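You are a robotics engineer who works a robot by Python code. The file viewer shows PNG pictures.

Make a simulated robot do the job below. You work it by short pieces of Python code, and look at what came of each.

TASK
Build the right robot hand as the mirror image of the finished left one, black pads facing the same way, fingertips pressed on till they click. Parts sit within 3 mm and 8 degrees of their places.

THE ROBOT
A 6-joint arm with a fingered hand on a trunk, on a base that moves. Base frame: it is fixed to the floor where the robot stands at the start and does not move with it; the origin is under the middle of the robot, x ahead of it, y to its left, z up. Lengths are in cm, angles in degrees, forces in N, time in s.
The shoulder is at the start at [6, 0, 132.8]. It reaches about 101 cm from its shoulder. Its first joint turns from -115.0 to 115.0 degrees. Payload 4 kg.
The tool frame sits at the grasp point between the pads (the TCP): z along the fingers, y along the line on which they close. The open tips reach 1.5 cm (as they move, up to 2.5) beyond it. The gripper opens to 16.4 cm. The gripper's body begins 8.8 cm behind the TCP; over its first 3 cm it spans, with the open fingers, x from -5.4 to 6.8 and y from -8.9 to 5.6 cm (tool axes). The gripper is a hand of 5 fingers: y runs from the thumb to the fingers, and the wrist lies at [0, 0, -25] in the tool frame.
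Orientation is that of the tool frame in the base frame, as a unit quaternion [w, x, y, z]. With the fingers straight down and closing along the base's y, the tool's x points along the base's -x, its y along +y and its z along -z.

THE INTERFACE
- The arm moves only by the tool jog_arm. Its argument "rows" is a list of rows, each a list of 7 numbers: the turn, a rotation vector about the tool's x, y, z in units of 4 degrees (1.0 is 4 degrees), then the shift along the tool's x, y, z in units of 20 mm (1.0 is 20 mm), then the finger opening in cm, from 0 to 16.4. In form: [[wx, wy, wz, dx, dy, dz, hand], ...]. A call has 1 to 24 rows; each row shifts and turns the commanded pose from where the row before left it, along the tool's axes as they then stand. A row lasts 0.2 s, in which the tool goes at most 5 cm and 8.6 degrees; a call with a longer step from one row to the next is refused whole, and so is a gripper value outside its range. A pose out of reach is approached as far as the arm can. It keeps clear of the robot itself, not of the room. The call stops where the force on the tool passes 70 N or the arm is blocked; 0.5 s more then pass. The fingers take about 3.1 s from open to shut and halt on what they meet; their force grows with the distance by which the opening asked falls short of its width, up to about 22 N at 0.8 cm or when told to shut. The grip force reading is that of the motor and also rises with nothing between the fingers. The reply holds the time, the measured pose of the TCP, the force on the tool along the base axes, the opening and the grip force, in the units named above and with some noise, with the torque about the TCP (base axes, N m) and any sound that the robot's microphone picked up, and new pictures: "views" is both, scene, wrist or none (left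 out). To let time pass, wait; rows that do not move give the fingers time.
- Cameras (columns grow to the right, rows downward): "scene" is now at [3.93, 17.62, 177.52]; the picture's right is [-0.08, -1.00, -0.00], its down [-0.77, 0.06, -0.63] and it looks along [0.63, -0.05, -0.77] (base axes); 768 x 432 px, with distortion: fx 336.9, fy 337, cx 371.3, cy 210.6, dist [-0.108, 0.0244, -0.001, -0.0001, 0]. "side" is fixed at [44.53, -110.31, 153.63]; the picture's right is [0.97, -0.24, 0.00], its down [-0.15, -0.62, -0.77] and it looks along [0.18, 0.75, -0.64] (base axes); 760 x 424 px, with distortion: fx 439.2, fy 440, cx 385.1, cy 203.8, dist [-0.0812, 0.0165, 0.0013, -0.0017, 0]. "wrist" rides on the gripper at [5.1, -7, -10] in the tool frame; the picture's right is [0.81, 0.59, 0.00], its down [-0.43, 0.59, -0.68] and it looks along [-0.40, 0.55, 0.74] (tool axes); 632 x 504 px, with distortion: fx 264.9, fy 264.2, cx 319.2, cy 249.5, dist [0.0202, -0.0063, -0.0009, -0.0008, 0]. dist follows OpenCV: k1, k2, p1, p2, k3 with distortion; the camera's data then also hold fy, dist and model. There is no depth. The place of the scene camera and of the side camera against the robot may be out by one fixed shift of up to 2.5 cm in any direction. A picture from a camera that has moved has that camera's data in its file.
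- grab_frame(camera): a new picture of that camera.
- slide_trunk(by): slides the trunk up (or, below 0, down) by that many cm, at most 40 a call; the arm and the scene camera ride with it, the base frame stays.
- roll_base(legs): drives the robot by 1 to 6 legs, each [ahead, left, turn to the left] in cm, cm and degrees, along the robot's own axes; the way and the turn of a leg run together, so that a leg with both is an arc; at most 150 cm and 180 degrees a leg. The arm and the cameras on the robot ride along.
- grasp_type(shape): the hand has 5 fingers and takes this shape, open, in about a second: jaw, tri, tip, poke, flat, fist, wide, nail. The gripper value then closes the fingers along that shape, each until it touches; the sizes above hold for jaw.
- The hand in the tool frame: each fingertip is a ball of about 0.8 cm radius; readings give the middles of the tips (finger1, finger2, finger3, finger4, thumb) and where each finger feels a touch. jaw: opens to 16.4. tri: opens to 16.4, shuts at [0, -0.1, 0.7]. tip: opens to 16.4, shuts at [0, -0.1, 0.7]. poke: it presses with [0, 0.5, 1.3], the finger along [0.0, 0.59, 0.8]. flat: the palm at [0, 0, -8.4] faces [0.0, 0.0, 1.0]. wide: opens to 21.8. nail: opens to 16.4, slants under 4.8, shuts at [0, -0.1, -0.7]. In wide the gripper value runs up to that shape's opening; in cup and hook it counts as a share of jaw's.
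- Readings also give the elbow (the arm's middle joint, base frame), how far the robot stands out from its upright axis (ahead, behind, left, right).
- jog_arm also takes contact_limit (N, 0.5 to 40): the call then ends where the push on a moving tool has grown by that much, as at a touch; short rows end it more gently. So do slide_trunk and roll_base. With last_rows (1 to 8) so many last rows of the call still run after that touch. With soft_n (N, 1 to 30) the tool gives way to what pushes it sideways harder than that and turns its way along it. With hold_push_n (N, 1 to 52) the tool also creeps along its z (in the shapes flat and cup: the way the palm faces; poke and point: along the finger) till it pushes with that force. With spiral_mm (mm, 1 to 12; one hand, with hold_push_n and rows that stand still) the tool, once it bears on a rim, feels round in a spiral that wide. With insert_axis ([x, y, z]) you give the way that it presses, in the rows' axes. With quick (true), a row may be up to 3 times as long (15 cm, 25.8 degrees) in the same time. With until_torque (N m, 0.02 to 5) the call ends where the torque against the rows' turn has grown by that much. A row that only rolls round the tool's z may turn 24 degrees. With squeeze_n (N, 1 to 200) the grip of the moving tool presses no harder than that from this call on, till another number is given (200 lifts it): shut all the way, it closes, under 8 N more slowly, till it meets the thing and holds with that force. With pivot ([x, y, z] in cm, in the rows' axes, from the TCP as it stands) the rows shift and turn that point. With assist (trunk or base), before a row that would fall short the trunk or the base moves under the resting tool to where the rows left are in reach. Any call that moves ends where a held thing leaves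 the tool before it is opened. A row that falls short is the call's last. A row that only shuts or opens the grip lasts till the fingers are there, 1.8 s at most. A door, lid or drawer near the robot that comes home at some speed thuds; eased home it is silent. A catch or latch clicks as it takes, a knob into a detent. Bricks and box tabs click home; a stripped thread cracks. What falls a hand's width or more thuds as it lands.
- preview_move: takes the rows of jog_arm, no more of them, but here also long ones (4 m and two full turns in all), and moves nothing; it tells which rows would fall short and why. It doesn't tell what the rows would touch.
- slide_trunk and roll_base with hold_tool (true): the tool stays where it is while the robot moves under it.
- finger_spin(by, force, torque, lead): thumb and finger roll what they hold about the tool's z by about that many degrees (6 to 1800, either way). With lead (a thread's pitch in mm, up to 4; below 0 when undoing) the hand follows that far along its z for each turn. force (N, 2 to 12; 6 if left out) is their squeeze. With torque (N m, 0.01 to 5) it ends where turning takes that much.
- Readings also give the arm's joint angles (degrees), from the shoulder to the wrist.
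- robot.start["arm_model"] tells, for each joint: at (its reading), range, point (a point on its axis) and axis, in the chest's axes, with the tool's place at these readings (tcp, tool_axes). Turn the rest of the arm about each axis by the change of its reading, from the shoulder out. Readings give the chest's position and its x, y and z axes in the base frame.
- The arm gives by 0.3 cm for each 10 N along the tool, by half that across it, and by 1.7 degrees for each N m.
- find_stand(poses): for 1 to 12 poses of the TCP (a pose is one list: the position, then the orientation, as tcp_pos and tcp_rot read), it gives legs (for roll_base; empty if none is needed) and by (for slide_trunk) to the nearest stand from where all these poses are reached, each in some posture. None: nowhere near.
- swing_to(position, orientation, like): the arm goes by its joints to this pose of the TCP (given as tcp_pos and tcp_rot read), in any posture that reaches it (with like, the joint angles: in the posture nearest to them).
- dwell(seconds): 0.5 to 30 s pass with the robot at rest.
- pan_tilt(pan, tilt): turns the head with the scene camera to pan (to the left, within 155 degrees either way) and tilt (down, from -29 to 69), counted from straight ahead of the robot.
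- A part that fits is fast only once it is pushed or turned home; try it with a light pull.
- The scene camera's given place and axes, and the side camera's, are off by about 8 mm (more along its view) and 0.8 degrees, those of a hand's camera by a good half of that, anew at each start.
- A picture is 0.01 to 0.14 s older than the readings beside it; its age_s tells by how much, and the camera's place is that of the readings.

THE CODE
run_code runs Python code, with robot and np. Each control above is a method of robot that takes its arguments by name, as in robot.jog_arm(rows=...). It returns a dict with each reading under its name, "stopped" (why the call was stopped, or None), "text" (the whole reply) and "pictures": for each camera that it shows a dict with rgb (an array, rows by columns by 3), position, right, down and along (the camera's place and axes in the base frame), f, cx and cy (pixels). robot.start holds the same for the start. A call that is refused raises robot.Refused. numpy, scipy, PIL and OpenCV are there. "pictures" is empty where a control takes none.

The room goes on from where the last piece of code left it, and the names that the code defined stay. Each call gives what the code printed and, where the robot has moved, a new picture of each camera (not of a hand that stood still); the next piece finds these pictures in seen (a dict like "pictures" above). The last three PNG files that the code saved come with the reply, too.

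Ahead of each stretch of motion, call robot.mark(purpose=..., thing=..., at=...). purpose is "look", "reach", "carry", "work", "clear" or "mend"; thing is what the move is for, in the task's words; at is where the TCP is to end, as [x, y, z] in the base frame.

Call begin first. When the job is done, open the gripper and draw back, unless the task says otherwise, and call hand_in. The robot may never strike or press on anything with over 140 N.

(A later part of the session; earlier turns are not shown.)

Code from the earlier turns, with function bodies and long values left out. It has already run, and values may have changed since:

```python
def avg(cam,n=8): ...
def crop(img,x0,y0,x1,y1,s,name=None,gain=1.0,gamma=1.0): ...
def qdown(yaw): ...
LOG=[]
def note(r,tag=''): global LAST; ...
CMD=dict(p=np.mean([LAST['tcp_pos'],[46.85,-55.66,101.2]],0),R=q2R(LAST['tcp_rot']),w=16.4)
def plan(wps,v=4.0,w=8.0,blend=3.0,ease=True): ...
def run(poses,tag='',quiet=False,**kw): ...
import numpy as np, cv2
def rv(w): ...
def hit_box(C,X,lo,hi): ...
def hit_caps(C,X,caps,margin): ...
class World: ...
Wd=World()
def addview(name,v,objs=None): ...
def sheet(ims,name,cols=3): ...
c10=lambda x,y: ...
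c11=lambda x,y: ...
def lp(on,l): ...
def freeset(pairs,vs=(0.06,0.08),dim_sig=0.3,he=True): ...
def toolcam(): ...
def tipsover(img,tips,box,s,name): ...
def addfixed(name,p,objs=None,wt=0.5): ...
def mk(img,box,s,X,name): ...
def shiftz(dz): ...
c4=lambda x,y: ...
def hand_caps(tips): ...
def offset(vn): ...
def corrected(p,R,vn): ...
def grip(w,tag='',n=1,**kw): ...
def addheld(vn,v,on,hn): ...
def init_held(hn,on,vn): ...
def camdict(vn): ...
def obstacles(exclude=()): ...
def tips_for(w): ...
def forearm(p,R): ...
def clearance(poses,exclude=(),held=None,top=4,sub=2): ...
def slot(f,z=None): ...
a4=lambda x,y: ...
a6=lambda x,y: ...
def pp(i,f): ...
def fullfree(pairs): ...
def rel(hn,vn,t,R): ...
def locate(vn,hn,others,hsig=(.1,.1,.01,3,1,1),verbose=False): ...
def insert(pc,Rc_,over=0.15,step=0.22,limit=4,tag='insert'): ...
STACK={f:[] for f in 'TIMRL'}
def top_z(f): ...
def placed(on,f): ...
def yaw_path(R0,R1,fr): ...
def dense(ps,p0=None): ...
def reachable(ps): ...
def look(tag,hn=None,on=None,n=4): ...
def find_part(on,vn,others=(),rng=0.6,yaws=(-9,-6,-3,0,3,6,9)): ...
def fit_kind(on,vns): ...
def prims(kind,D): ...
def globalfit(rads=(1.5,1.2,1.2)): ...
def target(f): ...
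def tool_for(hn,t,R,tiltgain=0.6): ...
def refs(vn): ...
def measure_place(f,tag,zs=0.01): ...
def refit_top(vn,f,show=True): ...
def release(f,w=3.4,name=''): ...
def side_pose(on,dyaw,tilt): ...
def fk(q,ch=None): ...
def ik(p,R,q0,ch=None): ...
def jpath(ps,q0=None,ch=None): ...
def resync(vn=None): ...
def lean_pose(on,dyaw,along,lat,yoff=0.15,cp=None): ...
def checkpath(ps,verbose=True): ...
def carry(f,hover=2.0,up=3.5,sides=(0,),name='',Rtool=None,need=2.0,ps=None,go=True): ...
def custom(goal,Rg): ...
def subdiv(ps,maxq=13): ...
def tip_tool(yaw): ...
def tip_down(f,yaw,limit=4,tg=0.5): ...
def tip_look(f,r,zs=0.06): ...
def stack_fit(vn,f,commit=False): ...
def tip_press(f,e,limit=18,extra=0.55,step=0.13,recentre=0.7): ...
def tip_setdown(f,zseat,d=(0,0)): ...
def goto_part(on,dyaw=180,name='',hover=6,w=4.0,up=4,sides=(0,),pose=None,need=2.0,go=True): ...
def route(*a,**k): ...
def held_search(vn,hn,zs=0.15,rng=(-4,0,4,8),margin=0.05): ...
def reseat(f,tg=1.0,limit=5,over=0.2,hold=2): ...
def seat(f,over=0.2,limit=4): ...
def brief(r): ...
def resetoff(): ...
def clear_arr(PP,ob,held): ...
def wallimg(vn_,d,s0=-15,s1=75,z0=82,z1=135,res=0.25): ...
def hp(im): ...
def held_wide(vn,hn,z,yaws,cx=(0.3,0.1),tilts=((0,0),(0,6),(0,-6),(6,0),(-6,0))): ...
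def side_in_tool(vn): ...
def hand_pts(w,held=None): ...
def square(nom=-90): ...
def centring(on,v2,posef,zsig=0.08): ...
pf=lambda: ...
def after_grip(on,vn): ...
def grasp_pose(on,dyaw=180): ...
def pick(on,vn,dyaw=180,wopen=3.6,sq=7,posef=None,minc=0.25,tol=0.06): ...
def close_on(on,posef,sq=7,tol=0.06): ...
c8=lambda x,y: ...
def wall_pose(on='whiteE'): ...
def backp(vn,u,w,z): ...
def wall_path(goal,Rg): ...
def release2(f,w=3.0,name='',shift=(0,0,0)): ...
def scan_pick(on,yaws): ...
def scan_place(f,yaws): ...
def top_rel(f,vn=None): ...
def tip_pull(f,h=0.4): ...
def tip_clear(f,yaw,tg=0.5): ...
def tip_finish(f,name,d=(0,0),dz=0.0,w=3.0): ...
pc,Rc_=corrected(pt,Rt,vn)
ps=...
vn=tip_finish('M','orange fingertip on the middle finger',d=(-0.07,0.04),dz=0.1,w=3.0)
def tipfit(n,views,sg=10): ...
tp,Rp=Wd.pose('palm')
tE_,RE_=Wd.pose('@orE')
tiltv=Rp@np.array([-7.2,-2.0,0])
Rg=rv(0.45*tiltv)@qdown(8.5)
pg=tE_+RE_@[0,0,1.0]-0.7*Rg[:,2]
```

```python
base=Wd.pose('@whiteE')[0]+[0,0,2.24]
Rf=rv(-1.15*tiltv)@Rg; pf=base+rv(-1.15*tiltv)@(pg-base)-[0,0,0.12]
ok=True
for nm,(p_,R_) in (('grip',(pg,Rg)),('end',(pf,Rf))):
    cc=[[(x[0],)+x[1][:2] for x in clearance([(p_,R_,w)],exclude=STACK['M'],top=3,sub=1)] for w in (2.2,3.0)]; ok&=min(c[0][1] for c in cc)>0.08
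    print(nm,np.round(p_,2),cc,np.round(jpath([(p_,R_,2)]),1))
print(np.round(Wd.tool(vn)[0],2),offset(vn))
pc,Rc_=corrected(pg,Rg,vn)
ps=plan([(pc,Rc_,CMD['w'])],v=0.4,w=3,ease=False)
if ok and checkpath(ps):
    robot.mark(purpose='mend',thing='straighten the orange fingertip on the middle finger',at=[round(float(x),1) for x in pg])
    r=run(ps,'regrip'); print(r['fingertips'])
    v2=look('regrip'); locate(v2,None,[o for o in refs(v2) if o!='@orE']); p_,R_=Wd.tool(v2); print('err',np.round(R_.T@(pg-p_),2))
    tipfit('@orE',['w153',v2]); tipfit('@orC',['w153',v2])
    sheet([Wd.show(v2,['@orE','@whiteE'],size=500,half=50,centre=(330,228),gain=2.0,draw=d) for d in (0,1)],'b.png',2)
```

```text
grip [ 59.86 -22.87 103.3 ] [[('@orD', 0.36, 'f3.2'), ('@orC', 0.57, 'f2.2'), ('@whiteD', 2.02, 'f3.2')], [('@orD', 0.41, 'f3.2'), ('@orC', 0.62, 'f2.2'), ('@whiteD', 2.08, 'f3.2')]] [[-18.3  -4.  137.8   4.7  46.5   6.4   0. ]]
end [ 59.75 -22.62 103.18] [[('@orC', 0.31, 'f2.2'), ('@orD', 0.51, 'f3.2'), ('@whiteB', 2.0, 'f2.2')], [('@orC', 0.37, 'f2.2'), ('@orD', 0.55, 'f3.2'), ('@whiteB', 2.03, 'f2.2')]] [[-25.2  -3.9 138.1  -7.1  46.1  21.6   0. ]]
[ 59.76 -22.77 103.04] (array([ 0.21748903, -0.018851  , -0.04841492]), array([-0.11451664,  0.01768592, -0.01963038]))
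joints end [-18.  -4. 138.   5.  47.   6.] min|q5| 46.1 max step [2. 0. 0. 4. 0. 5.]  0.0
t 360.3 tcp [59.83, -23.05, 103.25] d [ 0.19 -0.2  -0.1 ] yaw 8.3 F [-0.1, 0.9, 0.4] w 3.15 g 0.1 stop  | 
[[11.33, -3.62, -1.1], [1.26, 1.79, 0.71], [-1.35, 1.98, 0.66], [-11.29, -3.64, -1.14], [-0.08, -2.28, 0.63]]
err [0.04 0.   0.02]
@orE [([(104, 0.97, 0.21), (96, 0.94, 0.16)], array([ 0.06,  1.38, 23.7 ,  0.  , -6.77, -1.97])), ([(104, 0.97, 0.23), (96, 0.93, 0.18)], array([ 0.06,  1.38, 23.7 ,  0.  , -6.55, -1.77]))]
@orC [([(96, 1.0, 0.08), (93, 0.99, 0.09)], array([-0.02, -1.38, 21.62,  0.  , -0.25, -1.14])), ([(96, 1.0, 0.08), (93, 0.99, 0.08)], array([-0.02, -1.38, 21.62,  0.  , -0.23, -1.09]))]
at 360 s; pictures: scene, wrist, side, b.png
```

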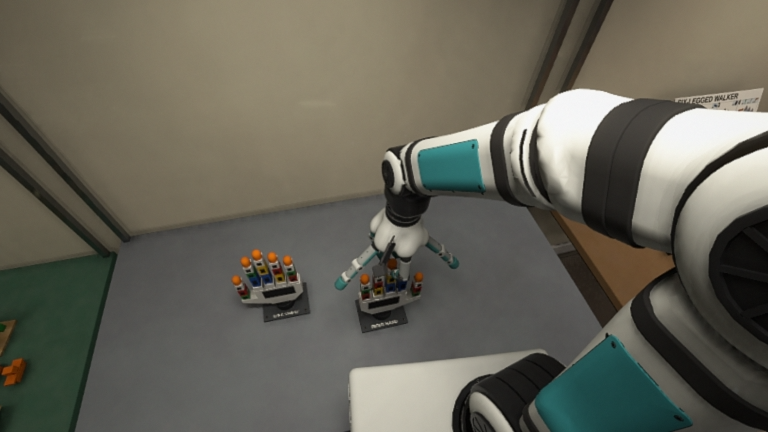

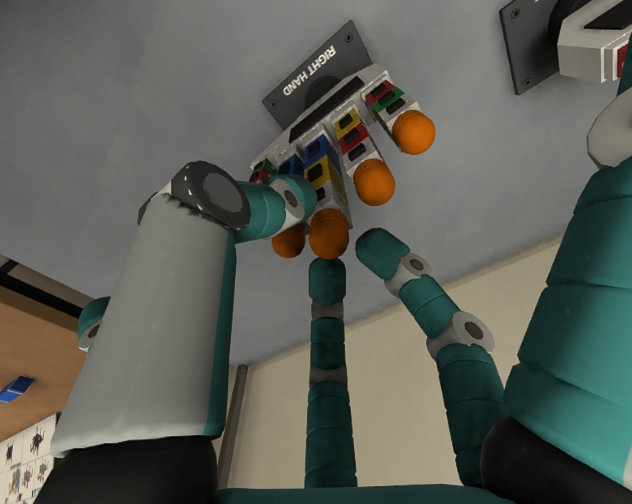

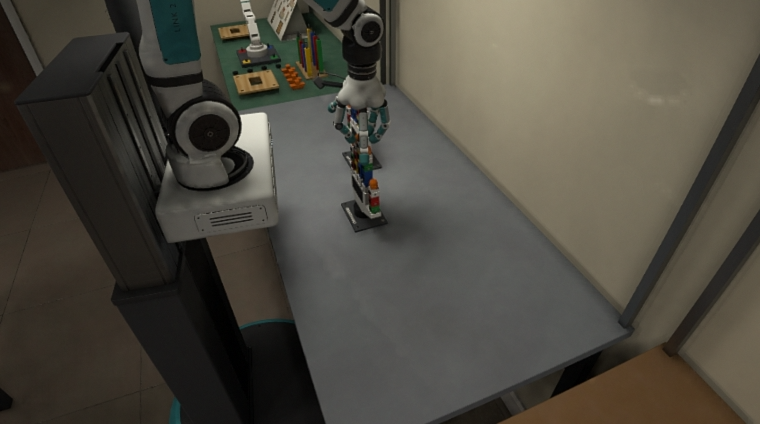

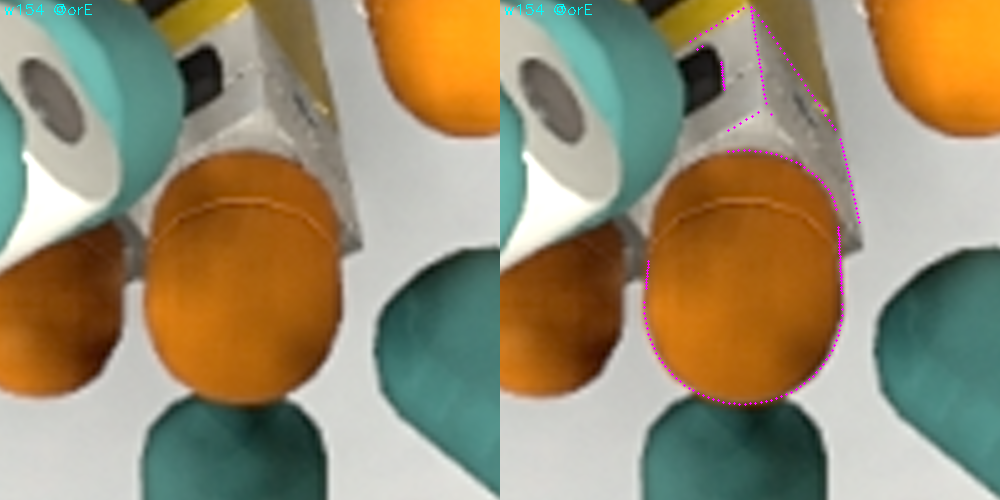

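```python
r=grip(0,'close',squeeze_n=16); print(r['fingertips'])
if r['grasp_force']<10: r=run([(CMD['p'],CMD['R'],0)]*3,'close')
v3=look('gripped'); locate(v3,None,[o for o in refs(v3) if o not in STACK['M']])
tiltv=Rp@np.array([-6.6,-1.2,0]); dp,dr=offset(v2); bc=base-dp; p0,R0=CMD['p'].copy(),CMD['R'].copy()
ps=[(p0-[0,0,0.14],R0,0),(p0-[0,0,0.26],R0,0)]
for s in (0.15,0.35,0.58,0.8,1.0,1.15):
    Q=rv(-s*tiltv); ps.append((bc+Q@(p0-bc)-[0,0,0.26+0.12*min(s,1)],Q@R0,0))
if r['grasp_force']>10 and checkpath(ps):
    r=run(ps,'straighten',contact_limit=20); print(r['text'].split('\n')[3:6],[l for l in r['text'].split('\n') if 'heard' in l])
    v4=look('straightened'); locate(v4,None,[o for o in refs(v4) if o not in STACK['M']])
    L=Wd.fit([(v4,n) for n in STACK['M'][:3]],{'o.'+n:(None,[.1,.1,.03,2,2,2]) for n in STACK['M'][:3]},rads=(3,2.5,1.5,1.2),margin=0.1,verbose=False); print(L,np.round([Wd.P['o.'+n] for n in STACK['M'][:3]],2))
    Wd.P['o.@orE'][:]=[0.03,1.4,23.6,0,0,0]; tipfit('@orE',[v4])
    sheet([Wd.show(v_,['@orE','@whiteE'],size=450,half=55,centre=(330,220),gain=2.0,draw=d) for v_,d in ((v3,0),(v4,0),(v4,1))],'b.png',3)
```

```text
t 361.6 tcp [59.82, -23.06, 103.24] d [ 0.18 -0.21 -0.11] yaw 8.3 F [1.0, 0.2, -0.2] w 1.64 g 11.4 stop  | mean force: [0.1, -0.08, -0.19] | touch: [-, [0.55, 0.72, 0.58], [-0.54, 0.63, 0.64], -, [0.06, -0.97, 0.59]]
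[[10.78, -3.5, -0.79], [0.81, 1.13, 0.59], [-0.83, 1.02, 0.66], [-10.87, -3.54, -0.84], [-0.03, -1.6, 0.64]]
joints end [-25.  -4. 138.  -6.  46.  20.] min|q5| 46.0 max step [1. 0. 0. 2. 0. 3.]  0.0
t 363.6 tcp [59.88, -22.72, 103.16] d [ 0.31 -0.1   0.18] yaw 8.4 F [1.4, -0.6, 8.1] w 1.64 g 16.2 stop  | touch: [-, [0.72, 0.73, 0.88], [-0.62, 0.59, 0.6], -, [-0.08, -1.08, 0.57]]
['contact_force: [1.4, -0.6, 8.1]', 'torque: [0.07, -0.02, -0.01]', 'width: 1.64'] []
[('w156', '@blueB', 106, 0.83, 0.09), ('w156', '@yelB', 116, 0.99, 0.18), ('w156', '@whiteE', 108, 0.82, 0.09)] [[-0.01  1.43 13.3  -0.3   0.01  0.43]
 [ 0.06  1.42 17.76 -1.63 -0.15  0.05]
 [ 0.08  1.42 21.32 -1.47  0.14  0.97]]
@orE [([(65, 0.86, 0.2)], array([ 0.07,  1.36, 23.63,  0.  , -6.8 ,  0.56])), ([(64, 0.84, 0.21)], array([ 0.07,  1.36, 23.63,  0.  , -6.94,  0.34]))]
at 364 s; pictures: scene, wrist, side, b.png
```

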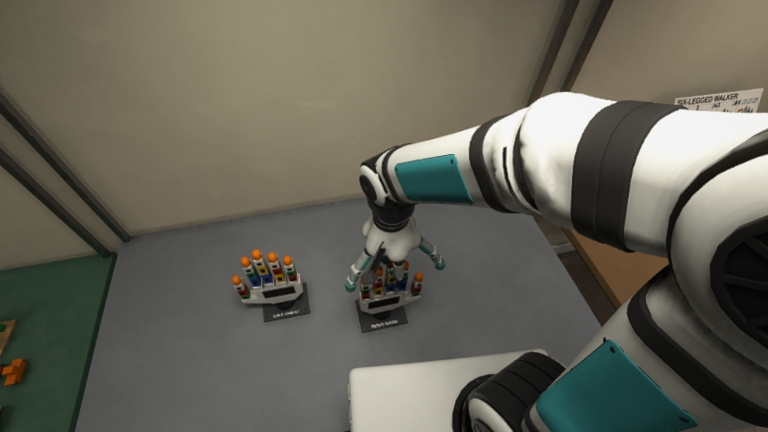

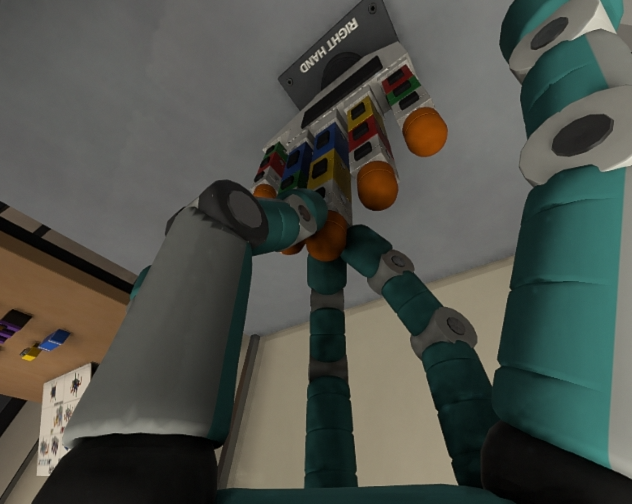

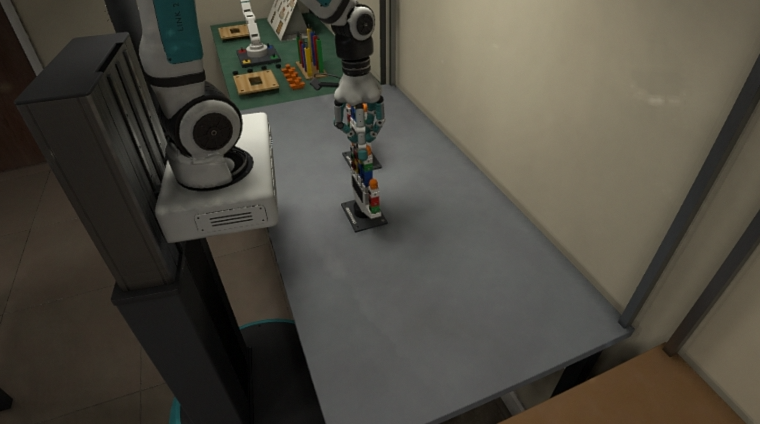

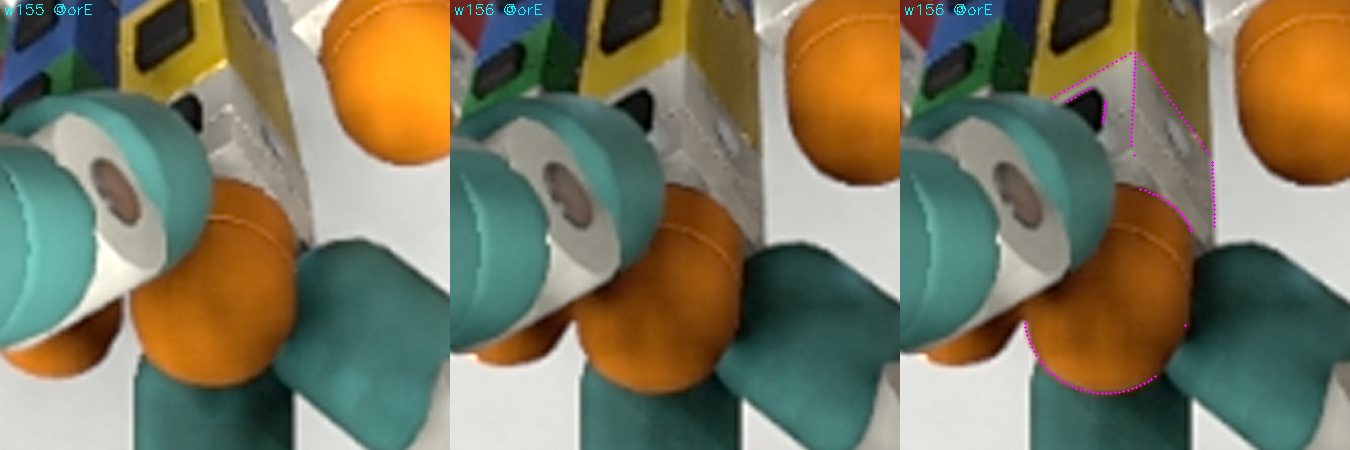

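```python
def freefit(n,views,x0,sig):
    res=[]
    for a,b in ((0,0),(-5,0),(0,-4),(4,3),(-6,-3)):
        Wd.P['o.'+n][:]=np.r_[x0[:4],a,b]
        L=Wd.fit([(v_,n) for v_ in views],{'o.'+n:(np.r_[x0[:4],0,0],sig)},rads=(3,2.5,1.5,1.2),margin=-0.1,verbose=False)
        res.append((np.mean([l[3] for l in L]),[l[2:] for l in L],Wd.P['o.'+n].copy()))
    res.sort(key=lambda x:-x[0]); return res[0]
for n,v_ in (('orB','w108'),('orD','w125'),('orC','w137'),('orE','w145')):
    keep=Wd.P['o.'+n].copy(); p_,R_=Wd.tool(v_); Wd.P['o.'+n][:]=[p_[0],p_[1],0,0,0,0]; Wd.coarse(v_,n,0.3,(0,),0.05)
    q,L,o=freefit(n,[v_],Wd.P['o.'+n].copy(),[.3,.3,.06,0,10,10]); t_,Ro=Wd.pose(n)
    print(n,v_,L,np.round(o,2),'axis in tool (deg)',np.round(np.degrees(R_.T@Ro[:,2]-R_.T@[0,0,1.])[:2],2)); Wd.P['o.'+n][:]=keep
for n,v_,x0 in (('@orE','w153',[0.05,1.38,23.66,0]),('@orE','w154',[0.05,1.38,23.66,0]),('@orC','w143',[0,-1.39,21.6,0]),('@orD','w131',[0,4.18,21.7,0]),('@orB','w114',[-0.04,-4.24,19.24,0])):
    keep=Wd.P['o.'+n].copy(); p_,R_=Wd.tool(v_); q,L,o=freefit(n,[v_],np.array(x0,float),[.15,.15,.06,0,10,10]); t_,Ro=Wd.pose(n)
    print(n,v_,L,np.round(o,2),'axis in tool (deg)',np.round(np.degrees(R_.T@Ro[:,2]-R_.T@Rp[:,2])[:2],2)); Wd.P['o.'+n][:]=keep
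print(np.round(Wd.P['o.palm'],2))
```

```text
orB w108 [(102, 1.0, 0.16)] [ 83.42 -46.78  -0.04   0.    -2.7    2.29] axis in tool (deg) [-1.22  3.25]
orD w125 [(100, 0.92, 0.16)] [ 81.25 -59.25  -0.02   0.     1.69   2.36] axis in tool (deg) [-1.36  2.33]
orC w137 [(101, 0.97, 0.09)] [ 90.41 -45.9   -0.03   0.     1.05   1.97] axis in tool (deg) [-1.    1.87]
orE w145 [(102, 1.0, 0.16)] [ 92.68 -63.09  -0.04   0.     0.97   2.48] axis in tool (deg) [-1.33  2.12]
@orE w153 [(104, 0.95, 0.2)] [ 0.07  1.36 23.7   0.   -7.51 -2.49] axis in tool (deg) [-7.22  2.08]
@orE w154 [(94, 0.94, 0.15)] [ 0.06  1.39 23.7   0.   -6.38 -1.75] axis in tool (deg) [-6.2   1.67]
@orC w143 [(101, 0.98, 0.16)] [ 0.01 -1.4  21.64  0.   -0.96 -2.17] axis in tool (deg) [-1.38  2.09]
@orD w131 [(84, 0.93, 0.09)] [-0.02  4.14 21.69  0.   -4.32 -2.34] axis in tool (deg) [-3.52  3.35]
@orB w114 [(90, 0.94, 0.18)] [-0.06 -4.25 19.23  0.   -1.66 -1.56] axis in tool (deg) [-1.85  1.54]
[ 59.64 -21.34   0.   188.09   0.     0.  ]
at 364 s; pictures: none, as the robot has not moved
```

```python
robot.mark(purpose='clear',thing='orange fingertip on the middle finger',at=[round(float(x),1) for x in CMD['p']+[0,0,5]])
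p1=CMD['p']+[0,0,0.3]
r=run([(p1,CMD['R'],0),(p1,CMD['R'],3.1)],'open'); print(r['fingertips'])
if r['width']<2.8: r=grip(3.1,'open',n=2)
v5=look('released again'); locate(v5,None,[o for o in refs(v5) if o not in STACK['M']])
L=Wd.fit([(v5,n) for n in STACK['M'][:3]],{'o.'+n:(None,[.1,.1,.03,2,2,2]) for n in STACK['M'][:3]},rads=(3,2.5,1.5,1.2),margin=0.1,verbose=False); print(L,np.round([Wd.P['o.'+n] for n in STACK['M'][:3]],2))
p_,R_=Wd.tool(v5); q,L,o=freefit('@orE',[v5],np.array([0.05,1.38,23.66,0]),[.15,.15,.06,0,10,10]); Wd.P['o.@orE'][:]=o
print(L,np.round(o,2),'axis in tool minus bias',np.round(np.degrees(R_.T@Wd.pose('@orE')[1][:,2]-R_.T@Rp[:,2])[:2]-[-1.25,2.3],2))
print(clearance([(p_+[0,0,h],R_,3.1) for h in (0,0.5,1,2,3)],top=4,sub=1))
sheet([Wd.show(v5,STACK['M'],size=550,half=60,centre=(330,210),gain=1.9,draw=d) for d in (0,1)],'b.png',2)
```

```text
t 365.3 tcp [59.72, -22.71, 103.18] d [ 0.15 -0.09 -0.1 ] yaw 8.4 F [0.4, 0.2, -0.2] w 3.1 g 0.0 stop  | 
[[10.97, -3.57, -0.9], [1.29, 1.89, 0.71], [-1.41, 1.86, 0.71], [-11.11, -3.65, -0.89], [0.0, -2.32, 0.74]]
[('w157', '@blueB', 104, 0.87, 0.07), ('w157', '@yelB', 105, 0.98, 0.18), ('w157', '@whiteE', 98, 0.93, 0.08)] [[-0.03  1.43 13.3  -0.3   0.05  0.22]
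 [ 0.03  1.43 17.76 -2.04 -0.06 -0.48]
 [ 0.01  1.41 21.32 -1.59  0.18  0.93]]
[(102, 0.94, 0.22)] [ 0.06  1.32 23.68  0.   -8.13 -1.25] axis in tool minus bias [-6.78 -1.08]
[('@orE', (0.07, 'f3.2', 2)), ('@orC', (0.37, 'f2.2', 0)), ('@orD', (0.51, 'f3.2', 0)), ('@whiteE', (0.53, 'f2.2', 0))]
at 365 s; pictures: scene, wrist, side, b.png
```

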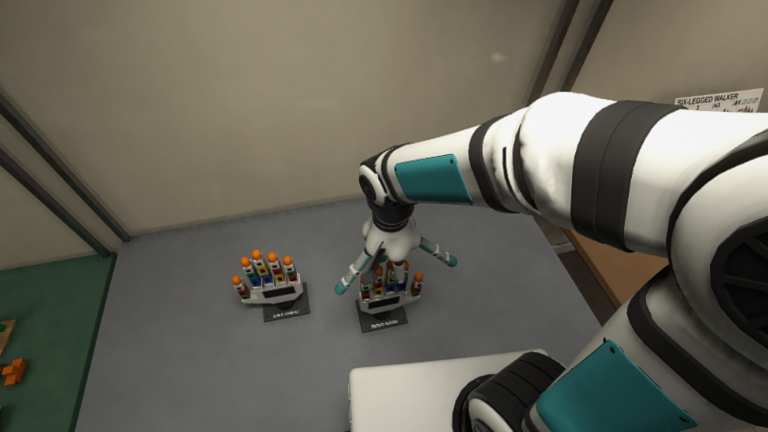

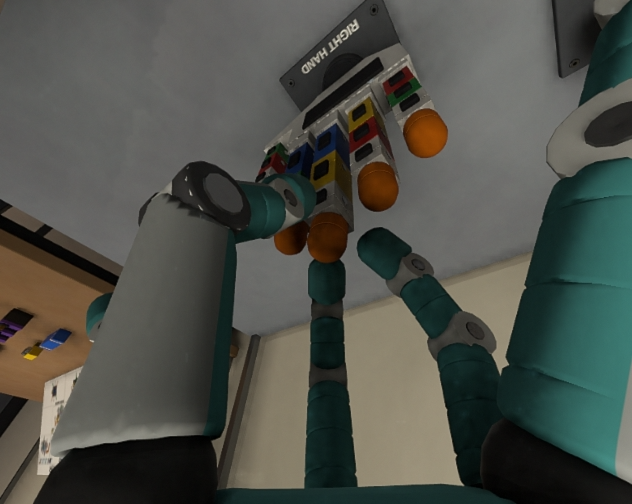

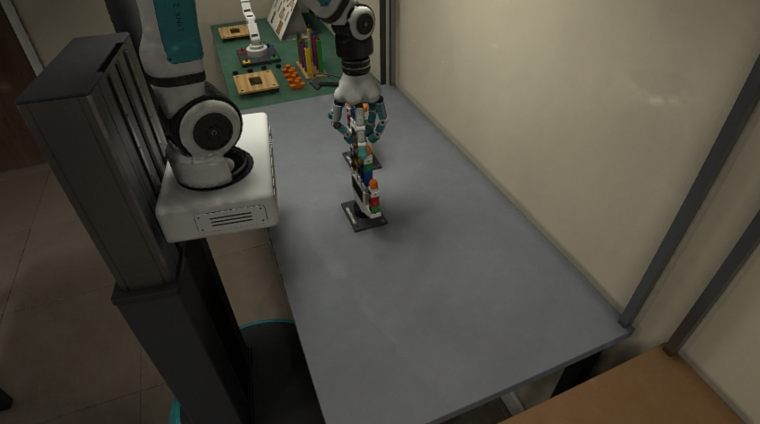

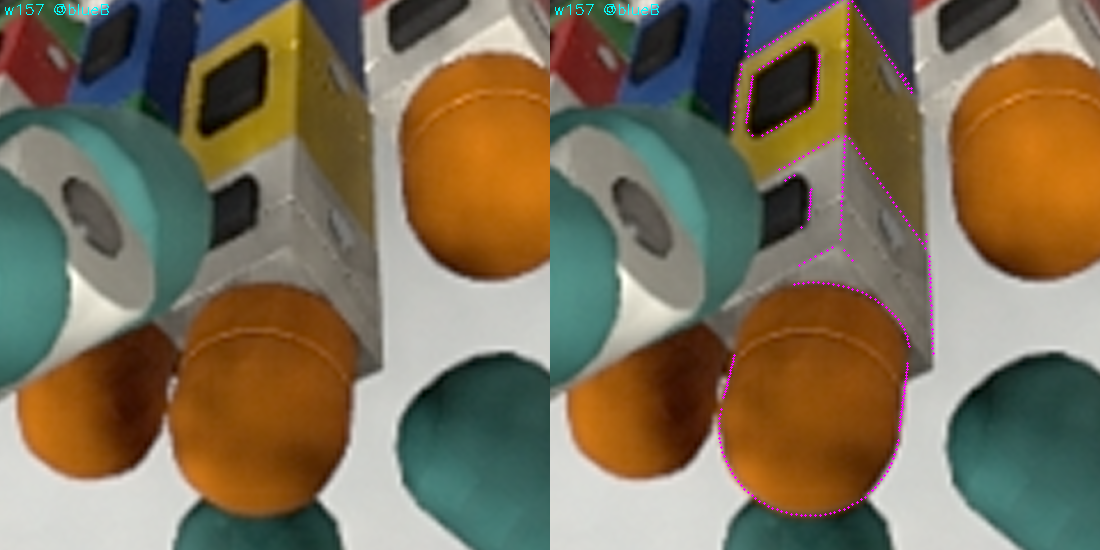

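```python
p0,R0=CMD['p'].copy(),CMD['R'].copy(); top=np.r_[Wd.pose('@whiteE')[0][:2],p0[2]+4.6]-np.r_[dp[:2],0]
Rl=qdown(44)
ps=plan([(p0+[0,0,2.6],R0,CMD['w']),(top,Rl,5.0)],v=1.6,w=7.5,blend=0.6)
print(len(ps),[(i,)+clearance([x],top=1,sub=1)[0] for i,x in enumerate(ps)])
if checkpath(ps):
    robot.mark(purpose='clear',thing='finished right hand',at=[round(float(x),1) for x in top])
    r=run(ps,'draw back'); v6=look('check',n=12); print(locate(v6,None,[o for o in refs(v6) if o[:3]!='@or']),np.round(Wd.P['v.'+v6],2))
    for n,x0 in (('@orE',[0.05,1.38,23.66,0]),('@orC',[0,-1.39,21.6,0]),('@orD',[0,4.18,21.7,0]),('@orB',[-0.04,-4.24,19.24,0]),('@orA',None)):
        try:
            q,L,o=freefit(n,[v6],np.array(x0,float) if x0 else Wd.P['o.'+n][:4].copy(),[.15,.15,.06,0,10,10]); Wd.P['o.'+n][:]=o; print(n,L,np.round(o,2))
        except Exception as ex: print(n,'not seen')
    sheet([Wd.show(v6,['@orE','@orC','@orD','@whiteE'],size=650,half=85,centre=(328,160),gain=1.6,draw=d) for d in (0,1)],'b.png',2)
```

```text
9 [(0, '@orE', (-0.05, 'f3.2', 0)), (1, '@orE', (0.36, 'f2.2', 0)), (2, '@orE', (1.05, 'f2.2', 0)), (3, '@orE', (1.48, 'f2.2', 0)), (4, '@orE', (1.95, 'f2.2', 0)), (5, '@orE', (2.41, 'f2.2', 0)), (6, '@orE', (2.87, 'f3.2', 0)), (7, '@orE', (3.12, 'f3.2', 0)), (8, '@orE', (3.22, 'f3.2', 0))]
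joints end [-21. -10. 135.   0.  54. -23.] min|q5| 48.0 max step [1. 1. 1. 1. 2. 8.]  0.0
t 367.6 tcp [59.63, -22.64, 107.74] d [ 0.02  0.03 -0.14] yaw 44.0 F [-0.3, -0.7, -0.2] w 4.97 g 0.1 stop  | 
[('w158', 'palm', 304, 0.78, 0.21), ('w158', '@grB', 37, 0.86, 0.17), ('w158', '@redC', 71, 0.83, 0.27), ('w158', '@whiteC', 70, 0.7, 0.35), ('w158', '@blueA', 129, 0.77, 0.17), ('w158', '@redB', 62, 0.84, 0.16), ('w158', '@yelA', 103, 0.81, 0.29), ('w158', '@grC', 69, 0.81, 0.3), ('w158', '@grA', 57, 0.89, 0.22), ('w158', '@blueB', 83, 0.95, 0.17), ('w158', '@whiteA', 74, 0.69, 0.29), ('w158', '@redA', 102, 0.79, 0.2), ('w158', '@yelB', 85, 0.87, 0.3), ('w158', '@whiteB', 97, 0.7, 0.33), ('w158', '@whiteE', 84, 0.89, 0.22), ('w158', '@whiteD', 91, 0.58, 0.59)] [ 0.1  -0.05  0.14  0.1  -0.05  0.01]
@orE [(80, 1.0, 0.16)] [ 0.    1.39 23.68  0.   -2.1   3.72]
@orC [(70, 0.87, 0.09)] [-0.05 -1.38 21.59  0.    0.24  0.06]
@orD [(30, 0.73, 0.23)] [-0.04  4.24 21.71  0.   13.94 -1.07]
@orB [(61, 1.0, 0.08)] [-0.05 -4.26 19.24  0.   -0.17 -0.59]
@orA [(53, 1.0, 0.07)] [-0.07  8.28 14.95  0.    2.71  3.3 ]
at 368 s; pictures: scene, wrist, side, b.png
```

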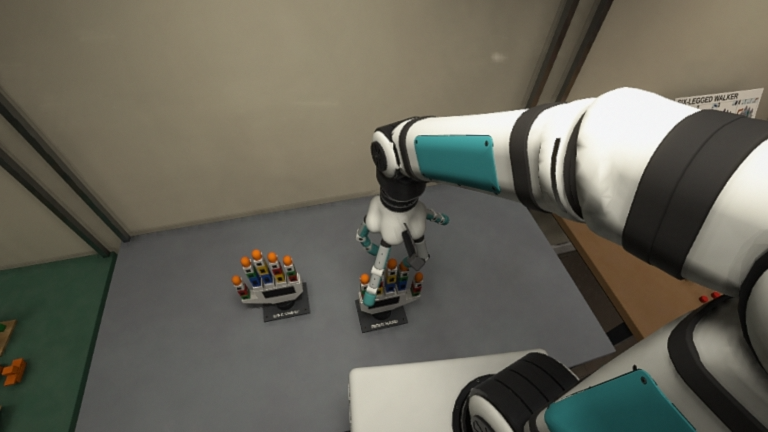

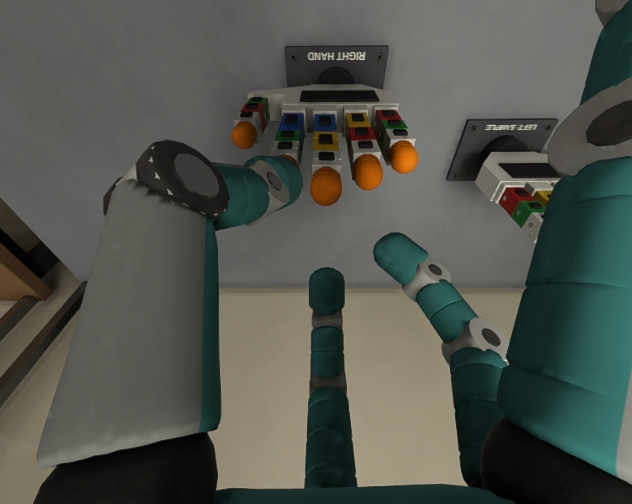

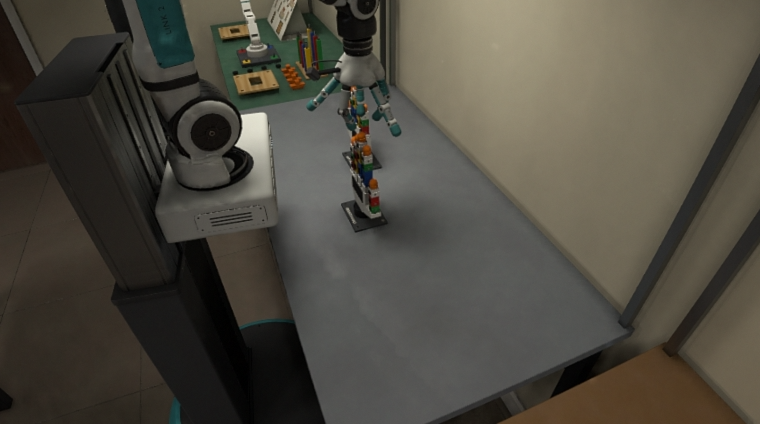

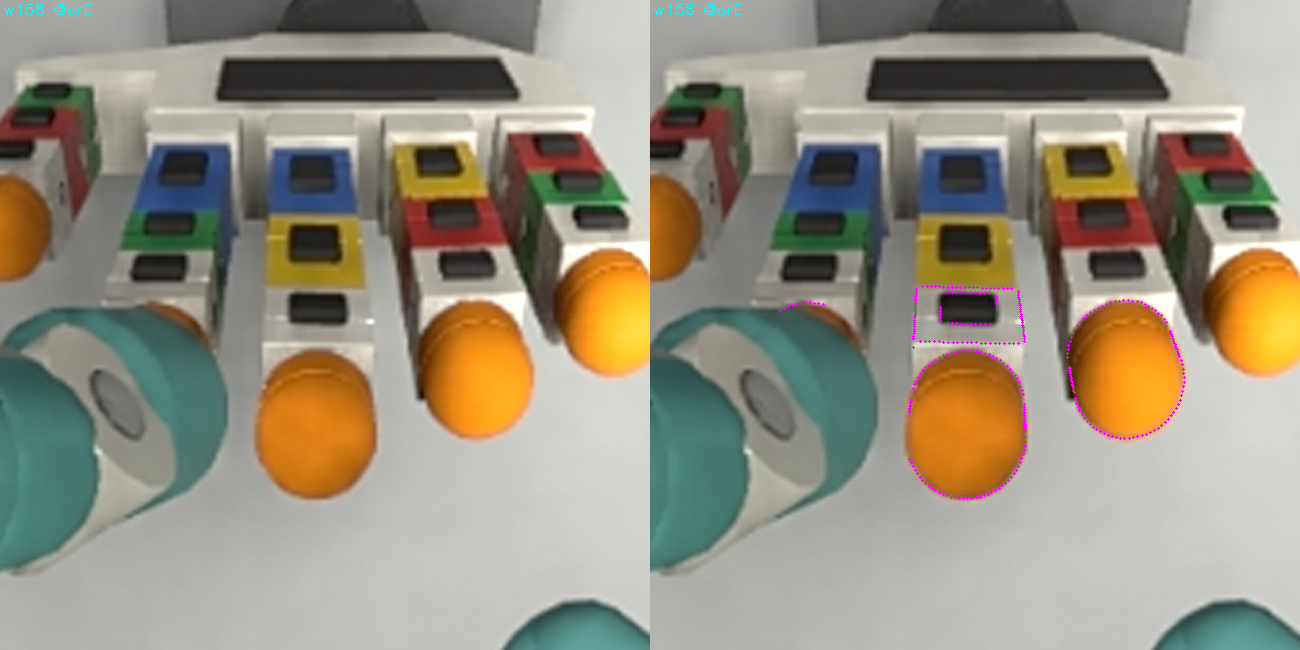

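```python
for vs in (['w153','w158'],['w154','w158'],['w157','w158'],['w153','w154','w157','w158']):
    q,L,o=freefit('@orE',vs,np.array([0.03,1.39,23.66,0]),[.15,.15,.1,0,10,10]); print(vs,L,np.round(o,2))
for vs in (['w143','w158'],['w153','w158']):
    q,L,o=freefit('@orC',vs,np.array([0,-1.39,21.6,0]),[.15,.15,.1,0,10,10]); print('R',vs,L,np.round(o,2))
q,L,o=freefit('@orB',['w114','w153','w158'],np.array([-0.04,-4.24,19.24,0]),[.15,.15,.1,0,10,10]); print('L',L,np.round(o,2))
q,L,o=freefit('@orD',['w131','w153','w157'],np.array([0,4.18,21.7,0]),[.15,.15,.1,0,10,10]); print('I',L,np.round(o,2))
q,L,o=freefit('@orA',['w98','w158'],np.array([-0.03,8.24,14.9,0]),[.15,.15,.1,0,10,10]); print('T',L,np.round(o,2))
segs=[n for f in 'TIMRL' for n in STACK[f][:3]]
L=Wd.fit([(v6,n) for n in segs],{'o.'+n:(None,[.08,.08,.03,2,1.5,1.5]) for n in segs},rads=(2.5,1.5,1.2),margin=0.1,verbose=False)
D=Wd.D()
for f in 'TIMRL':
    z=D['z'+f]
    for n in STACK[f]:
        print(f,n,np.round(Wd.P['o.'+n]-[0,D['y'+f],z,0,0,0],2)); z+=D.get('H'+Wd.kind[n],0)
sheet([Wd.show(v_,['@orE'],size=420,half=27,gain=1.8,draw=d) for d in (0,1) for v_ in ('w153','w157','w158')],'b.png',3)
```

```text
['w153', 'w158'] [(106, 0.8, 0.26), (81, 0.99, 0.19)] [ 0.05  1.39 23.77  0.   -2.55  3.47]
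['w154', 'w158'] [(97, 0.84, 0.2), (81, 0.99, 0.17)] [ 0.05  1.39 23.8   0.   -2.37  4.41]
['w157', 'w158'] [(101, 0.85, 0.3), (80, 1.0, 0.15)] [ 0.02  1.38 23.71  0.   -2.81  3.64]
['w153', 'w154', 'w157', 'w158'] [(106, 0.84, 0.22), (97, 0.81, 0.28), (102, 0.73, 0.41), (80, 0.96, 0.21)] [ 0.04  1.39 23.74  0.   -3.43  2.78]
R ['w143', 'w158'] [(101, 0.96, 0.18), (70, 0.86, 0.13)] [-0.02 -1.38 21.62  0.   -0.39 -0.88]
R ['w153', 'w158'] [(96, 1.0, 0.07), (70, 0.86, 0.1)] [-0.03 -1.38 21.61  0.   -0.13 -0.58]
L [(90, 0.96, 0.18), (86, 1.0, 0.18), (61, 1.0, 0.08)] [-0.04 -4.25 19.27  0.   -0.26 -0.98]
I [(86, 0.91, 0.1), (33, 0.85, 0.19), (28, 0.96, 0.09)] [-0.02  4.16 21.69  0.   -2.66 -1.76]
T [(59, 1.0, 0.15), (53, 1.0, 0.17)] [-0.07  8.27 14.96  0.    2.03  2.5 ]
T @grB [-0.04  0.04 -0.06  0.13 -0.02 -0.22]
T @redC [-0.04  0.04  0.03 -0.85  0.01  0.11]
T @whiteC [-0.04  0.04  0.09  0.28  0.02  0.5 ]
T @orA [-0.07  0.07  0.21  0.    2.06  2.49]
I @blueA [-0.03  0.01  0.05 -0.54 -0.45 -0.45]
I @grC [-0.06  0.05  0.13 -1.22  0.21  0.72]
I @whiteD [-0.02 -0.02  0.12 -0.16 -0.74  0.14]
I @orD [-0.03 -0.04  0.14  0.   -2.41 -1.57]
M @blueB [-0.04  0.02  0.02 -0.47 -0.26  0.32]
M @yelB [ 0.03  0.05  0.09 -1.82  0.3  -0.68]
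M @whiteE [ 0.03  0.    0.11 -1.24 -0.24  0.81]
M @orE [ 0.04 -0.01  0.29  0.   -3.4   2.89]
R @yelA [-0.05 -0.01  0.07  2.58 -0.04  1.52]
R @redA [-0.05  0.    0.12  2.14 -0.01  0.9 ]
R @whiteB [-0.05  0.02  0.13  3.23  0.32  0.62]
R @orC [-0.03  0.02  0.21  0.   -0.12 -0.57]
L @redB [-0.    0.    0.08 -0.62 -0.36  0.09]
L @grA [-0.02 -0.03  0.14  0.45 -0.01 -0.32]
L @whiteA [-0.08 -0.04  0.15  0.77 -0.26  1.55]
L @orB [-0.04 -0.04  0.18  0.   -0.25 -0.98]
at 368 s; pictures: b.png
```

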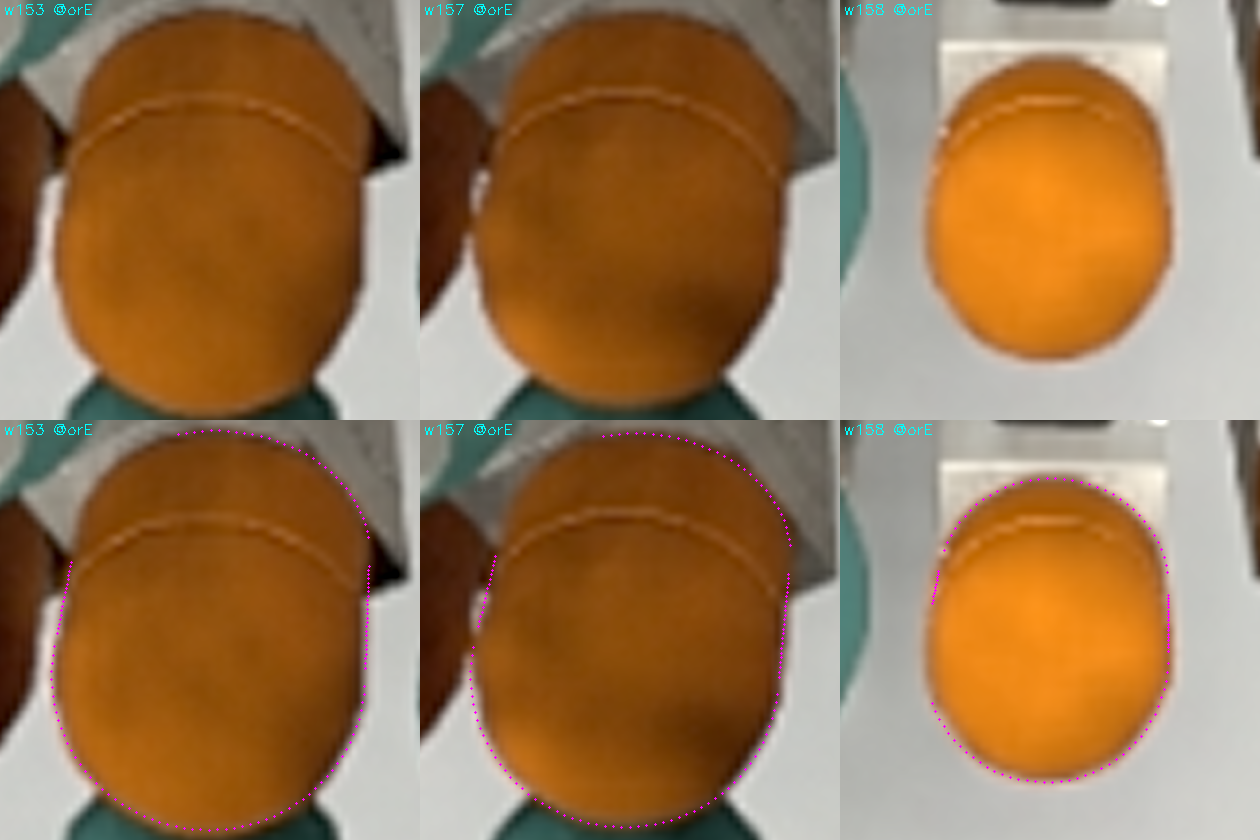

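```python
p0=CMD['p'].copy(); goal=np.array([63.0,-38.0,114.0])
ps=plan([(p0+[0.3,-1.0,3.5],CMD['R'],5.6),(goal,CMD['R'],8.0)],v=3.5,blend=3)
print(len(ps),clearance([(p,R_,min(w,6)) for p,R_,w in ps],top=2))
if checkpath(ps):
    robot.mark(purpose='clear',thing='finished right hand',at=[63.0,-38.0,114.0])
    r=run(ps,'draw back')
s=avg('scene',10); crop(s['avg'],220,235,440,340,6,'a.png',gain=1.35);
s2=avg('side',10); crop(s2['avg'],310,70,420,240,5,'b.png',gain=1.35);
```

```text
8 [('@orE', (4.2, 'f2.2', 0)), ('@orC', (5.95, 'f2.2', 0))]
joints end [  6. -12. 128.   0.  64. -50.] min|q5| 56.2 max step [5. 2. 2. 1. 3. 5.]  0.0
t 369.7 tcp [63.22, -38.07, 113.96] d [ 0.22 -0.07 -0.04] yaw 43.8 F [0.7, 0.3, -0.5] w 7.83 g 0.0 stop  |
at 370 s; pictures: scene, wrist, side, a.png, b.png
```

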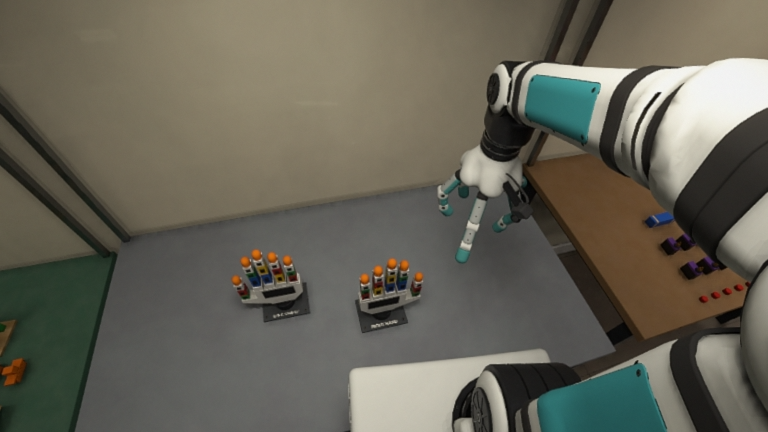

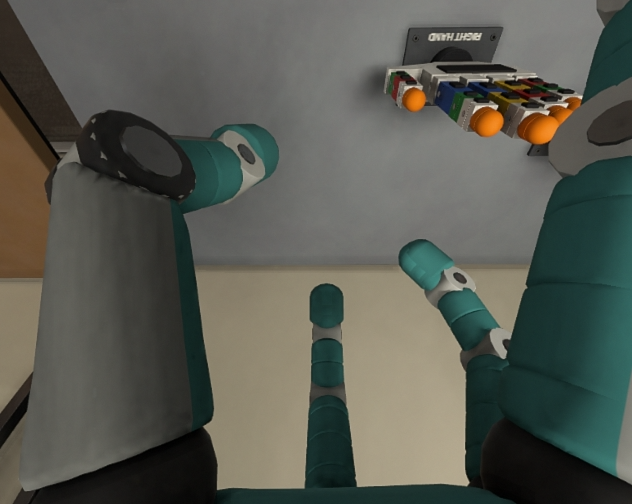

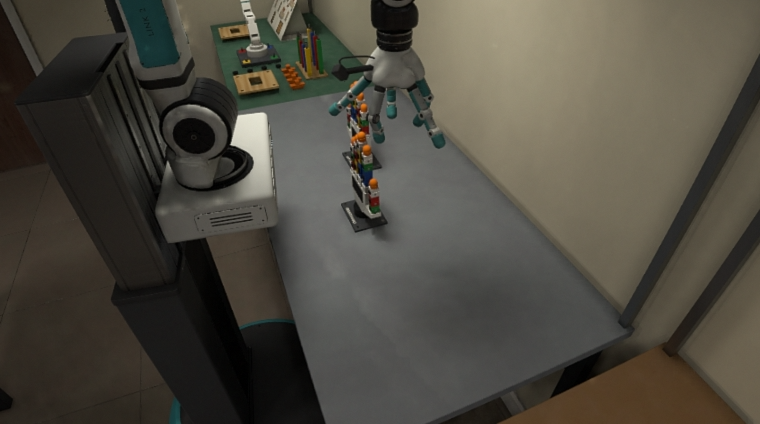

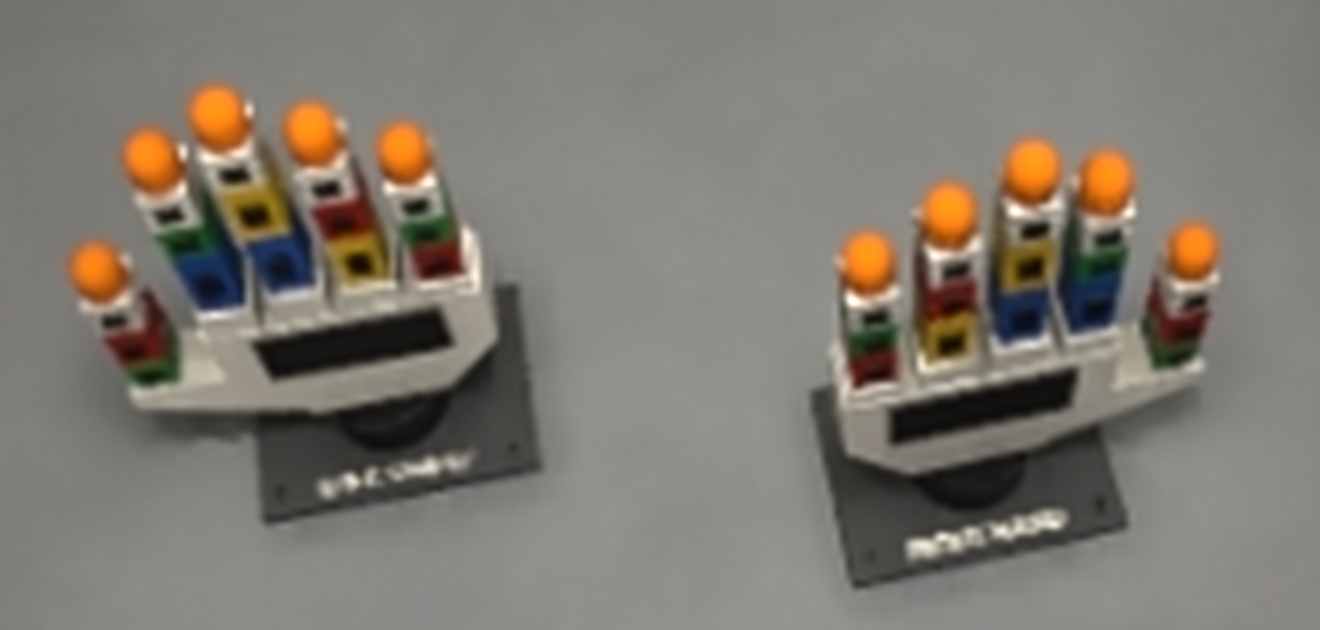

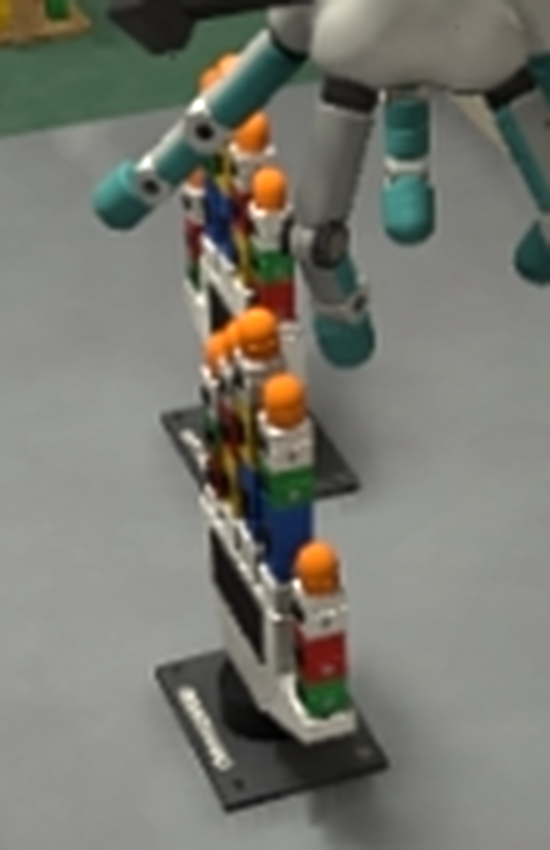

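```python
v7=look('final',n=12); L=locate(v7,None,[o for o in refs(v7) if o[:3]!='@or']); print(np.round(Wd.P['v.'+v7],2))
for vs in ([v7],[v6,v7],['w153','w154',v6,v7]):
    q,L,o=freefit('@orE',vs,np.array([0.03,1.39,23.68,0]),[.15,.15,.1,0,10,10]); print('M',vs,L,np.round(o,2))
for vs in ([v7],['w131',v7]):
    q,L,o=freefit('@orD',vs,np.array([0,4.18,21.7,0]),[.15,.15,.1,0,10,10]); print('I',vs,L,np.round(o,2))
q,L,o=freefit('@orA',['w98',v6,v7],np.array([-0.03,8.24,14.9,0]),[.15,.15,.1,0,10,10]); print('T',L,np.round(o,2))
sheet([Wd.show(v7,['@orE','@orD','@whiteE','@whiteD'],size=650,half=55,centre=(510,112),gain=1.5,draw=d) for d in (0,1)],'a.png',2)
print([(t_,[l for l in x['text'].split('\n') if 'heard' in l]) for t_,x in LOG if 'heard' in x.get('text','')])
print(max((np.linalg.norm(x['contact_force']),t_) for t_,x in LOG if 'contact_force' in x))
```

```text
[-0.04 -0.05  0.01 -0.08 -0.02  0.05]
M ['w159'] [(49, 0.9, 0.11)] [-0.    1.41 23.66  0.    0.76  4.48]
M ['w158', 'w159'] [(80, 1.0, 0.15), (49, 0.88, 0.18)] [ 0.    1.4  23.7   0.   -1.73  4.65]
M ['w153', 'w154', 'w158', 'w159'] [(106, 0.86, 0.28), (97, 0.85, 0.18), (80, 0.95, 0.21), (49, 0.69, 0.31)] [ 0.05  1.4  23.76  0.   -3.11  2.97]
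I ['w159'] [(49, 0.98, 0.07)] [-0.07  4.21 21.71  0.    0.16  1.42]
I ['w131', 'w159'] [(89, 0.94, 0.17), (49, 0.98, 0.14)] [-0.06  4.19 21.7   0.   -0.59  0.87]
T [(59, 1.0, 0.17), (53, 1.0, 0.18), (42, 1.0, 0.08)] [-0.07  8.27 14.97  0.    1.98  2.66]
[('press', ['heard: snap']), ('press', ['heard: snap']), ('press', ['heard: snap']), ('press', ['heard: snap']), ('press', ['heard: snap'])]
(np.float64(16.902366698187564), 'press')
at 370 s; pictures: a.png
```

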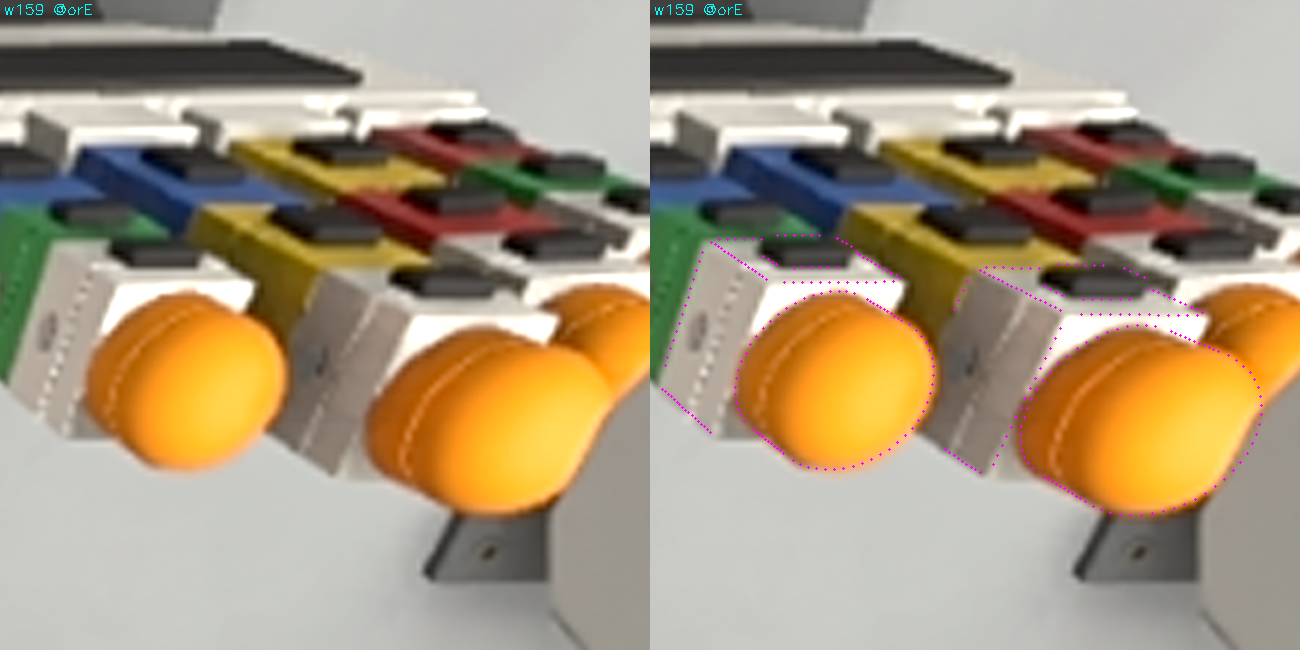

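Request:
hand_in()

```text
Handed in.
```

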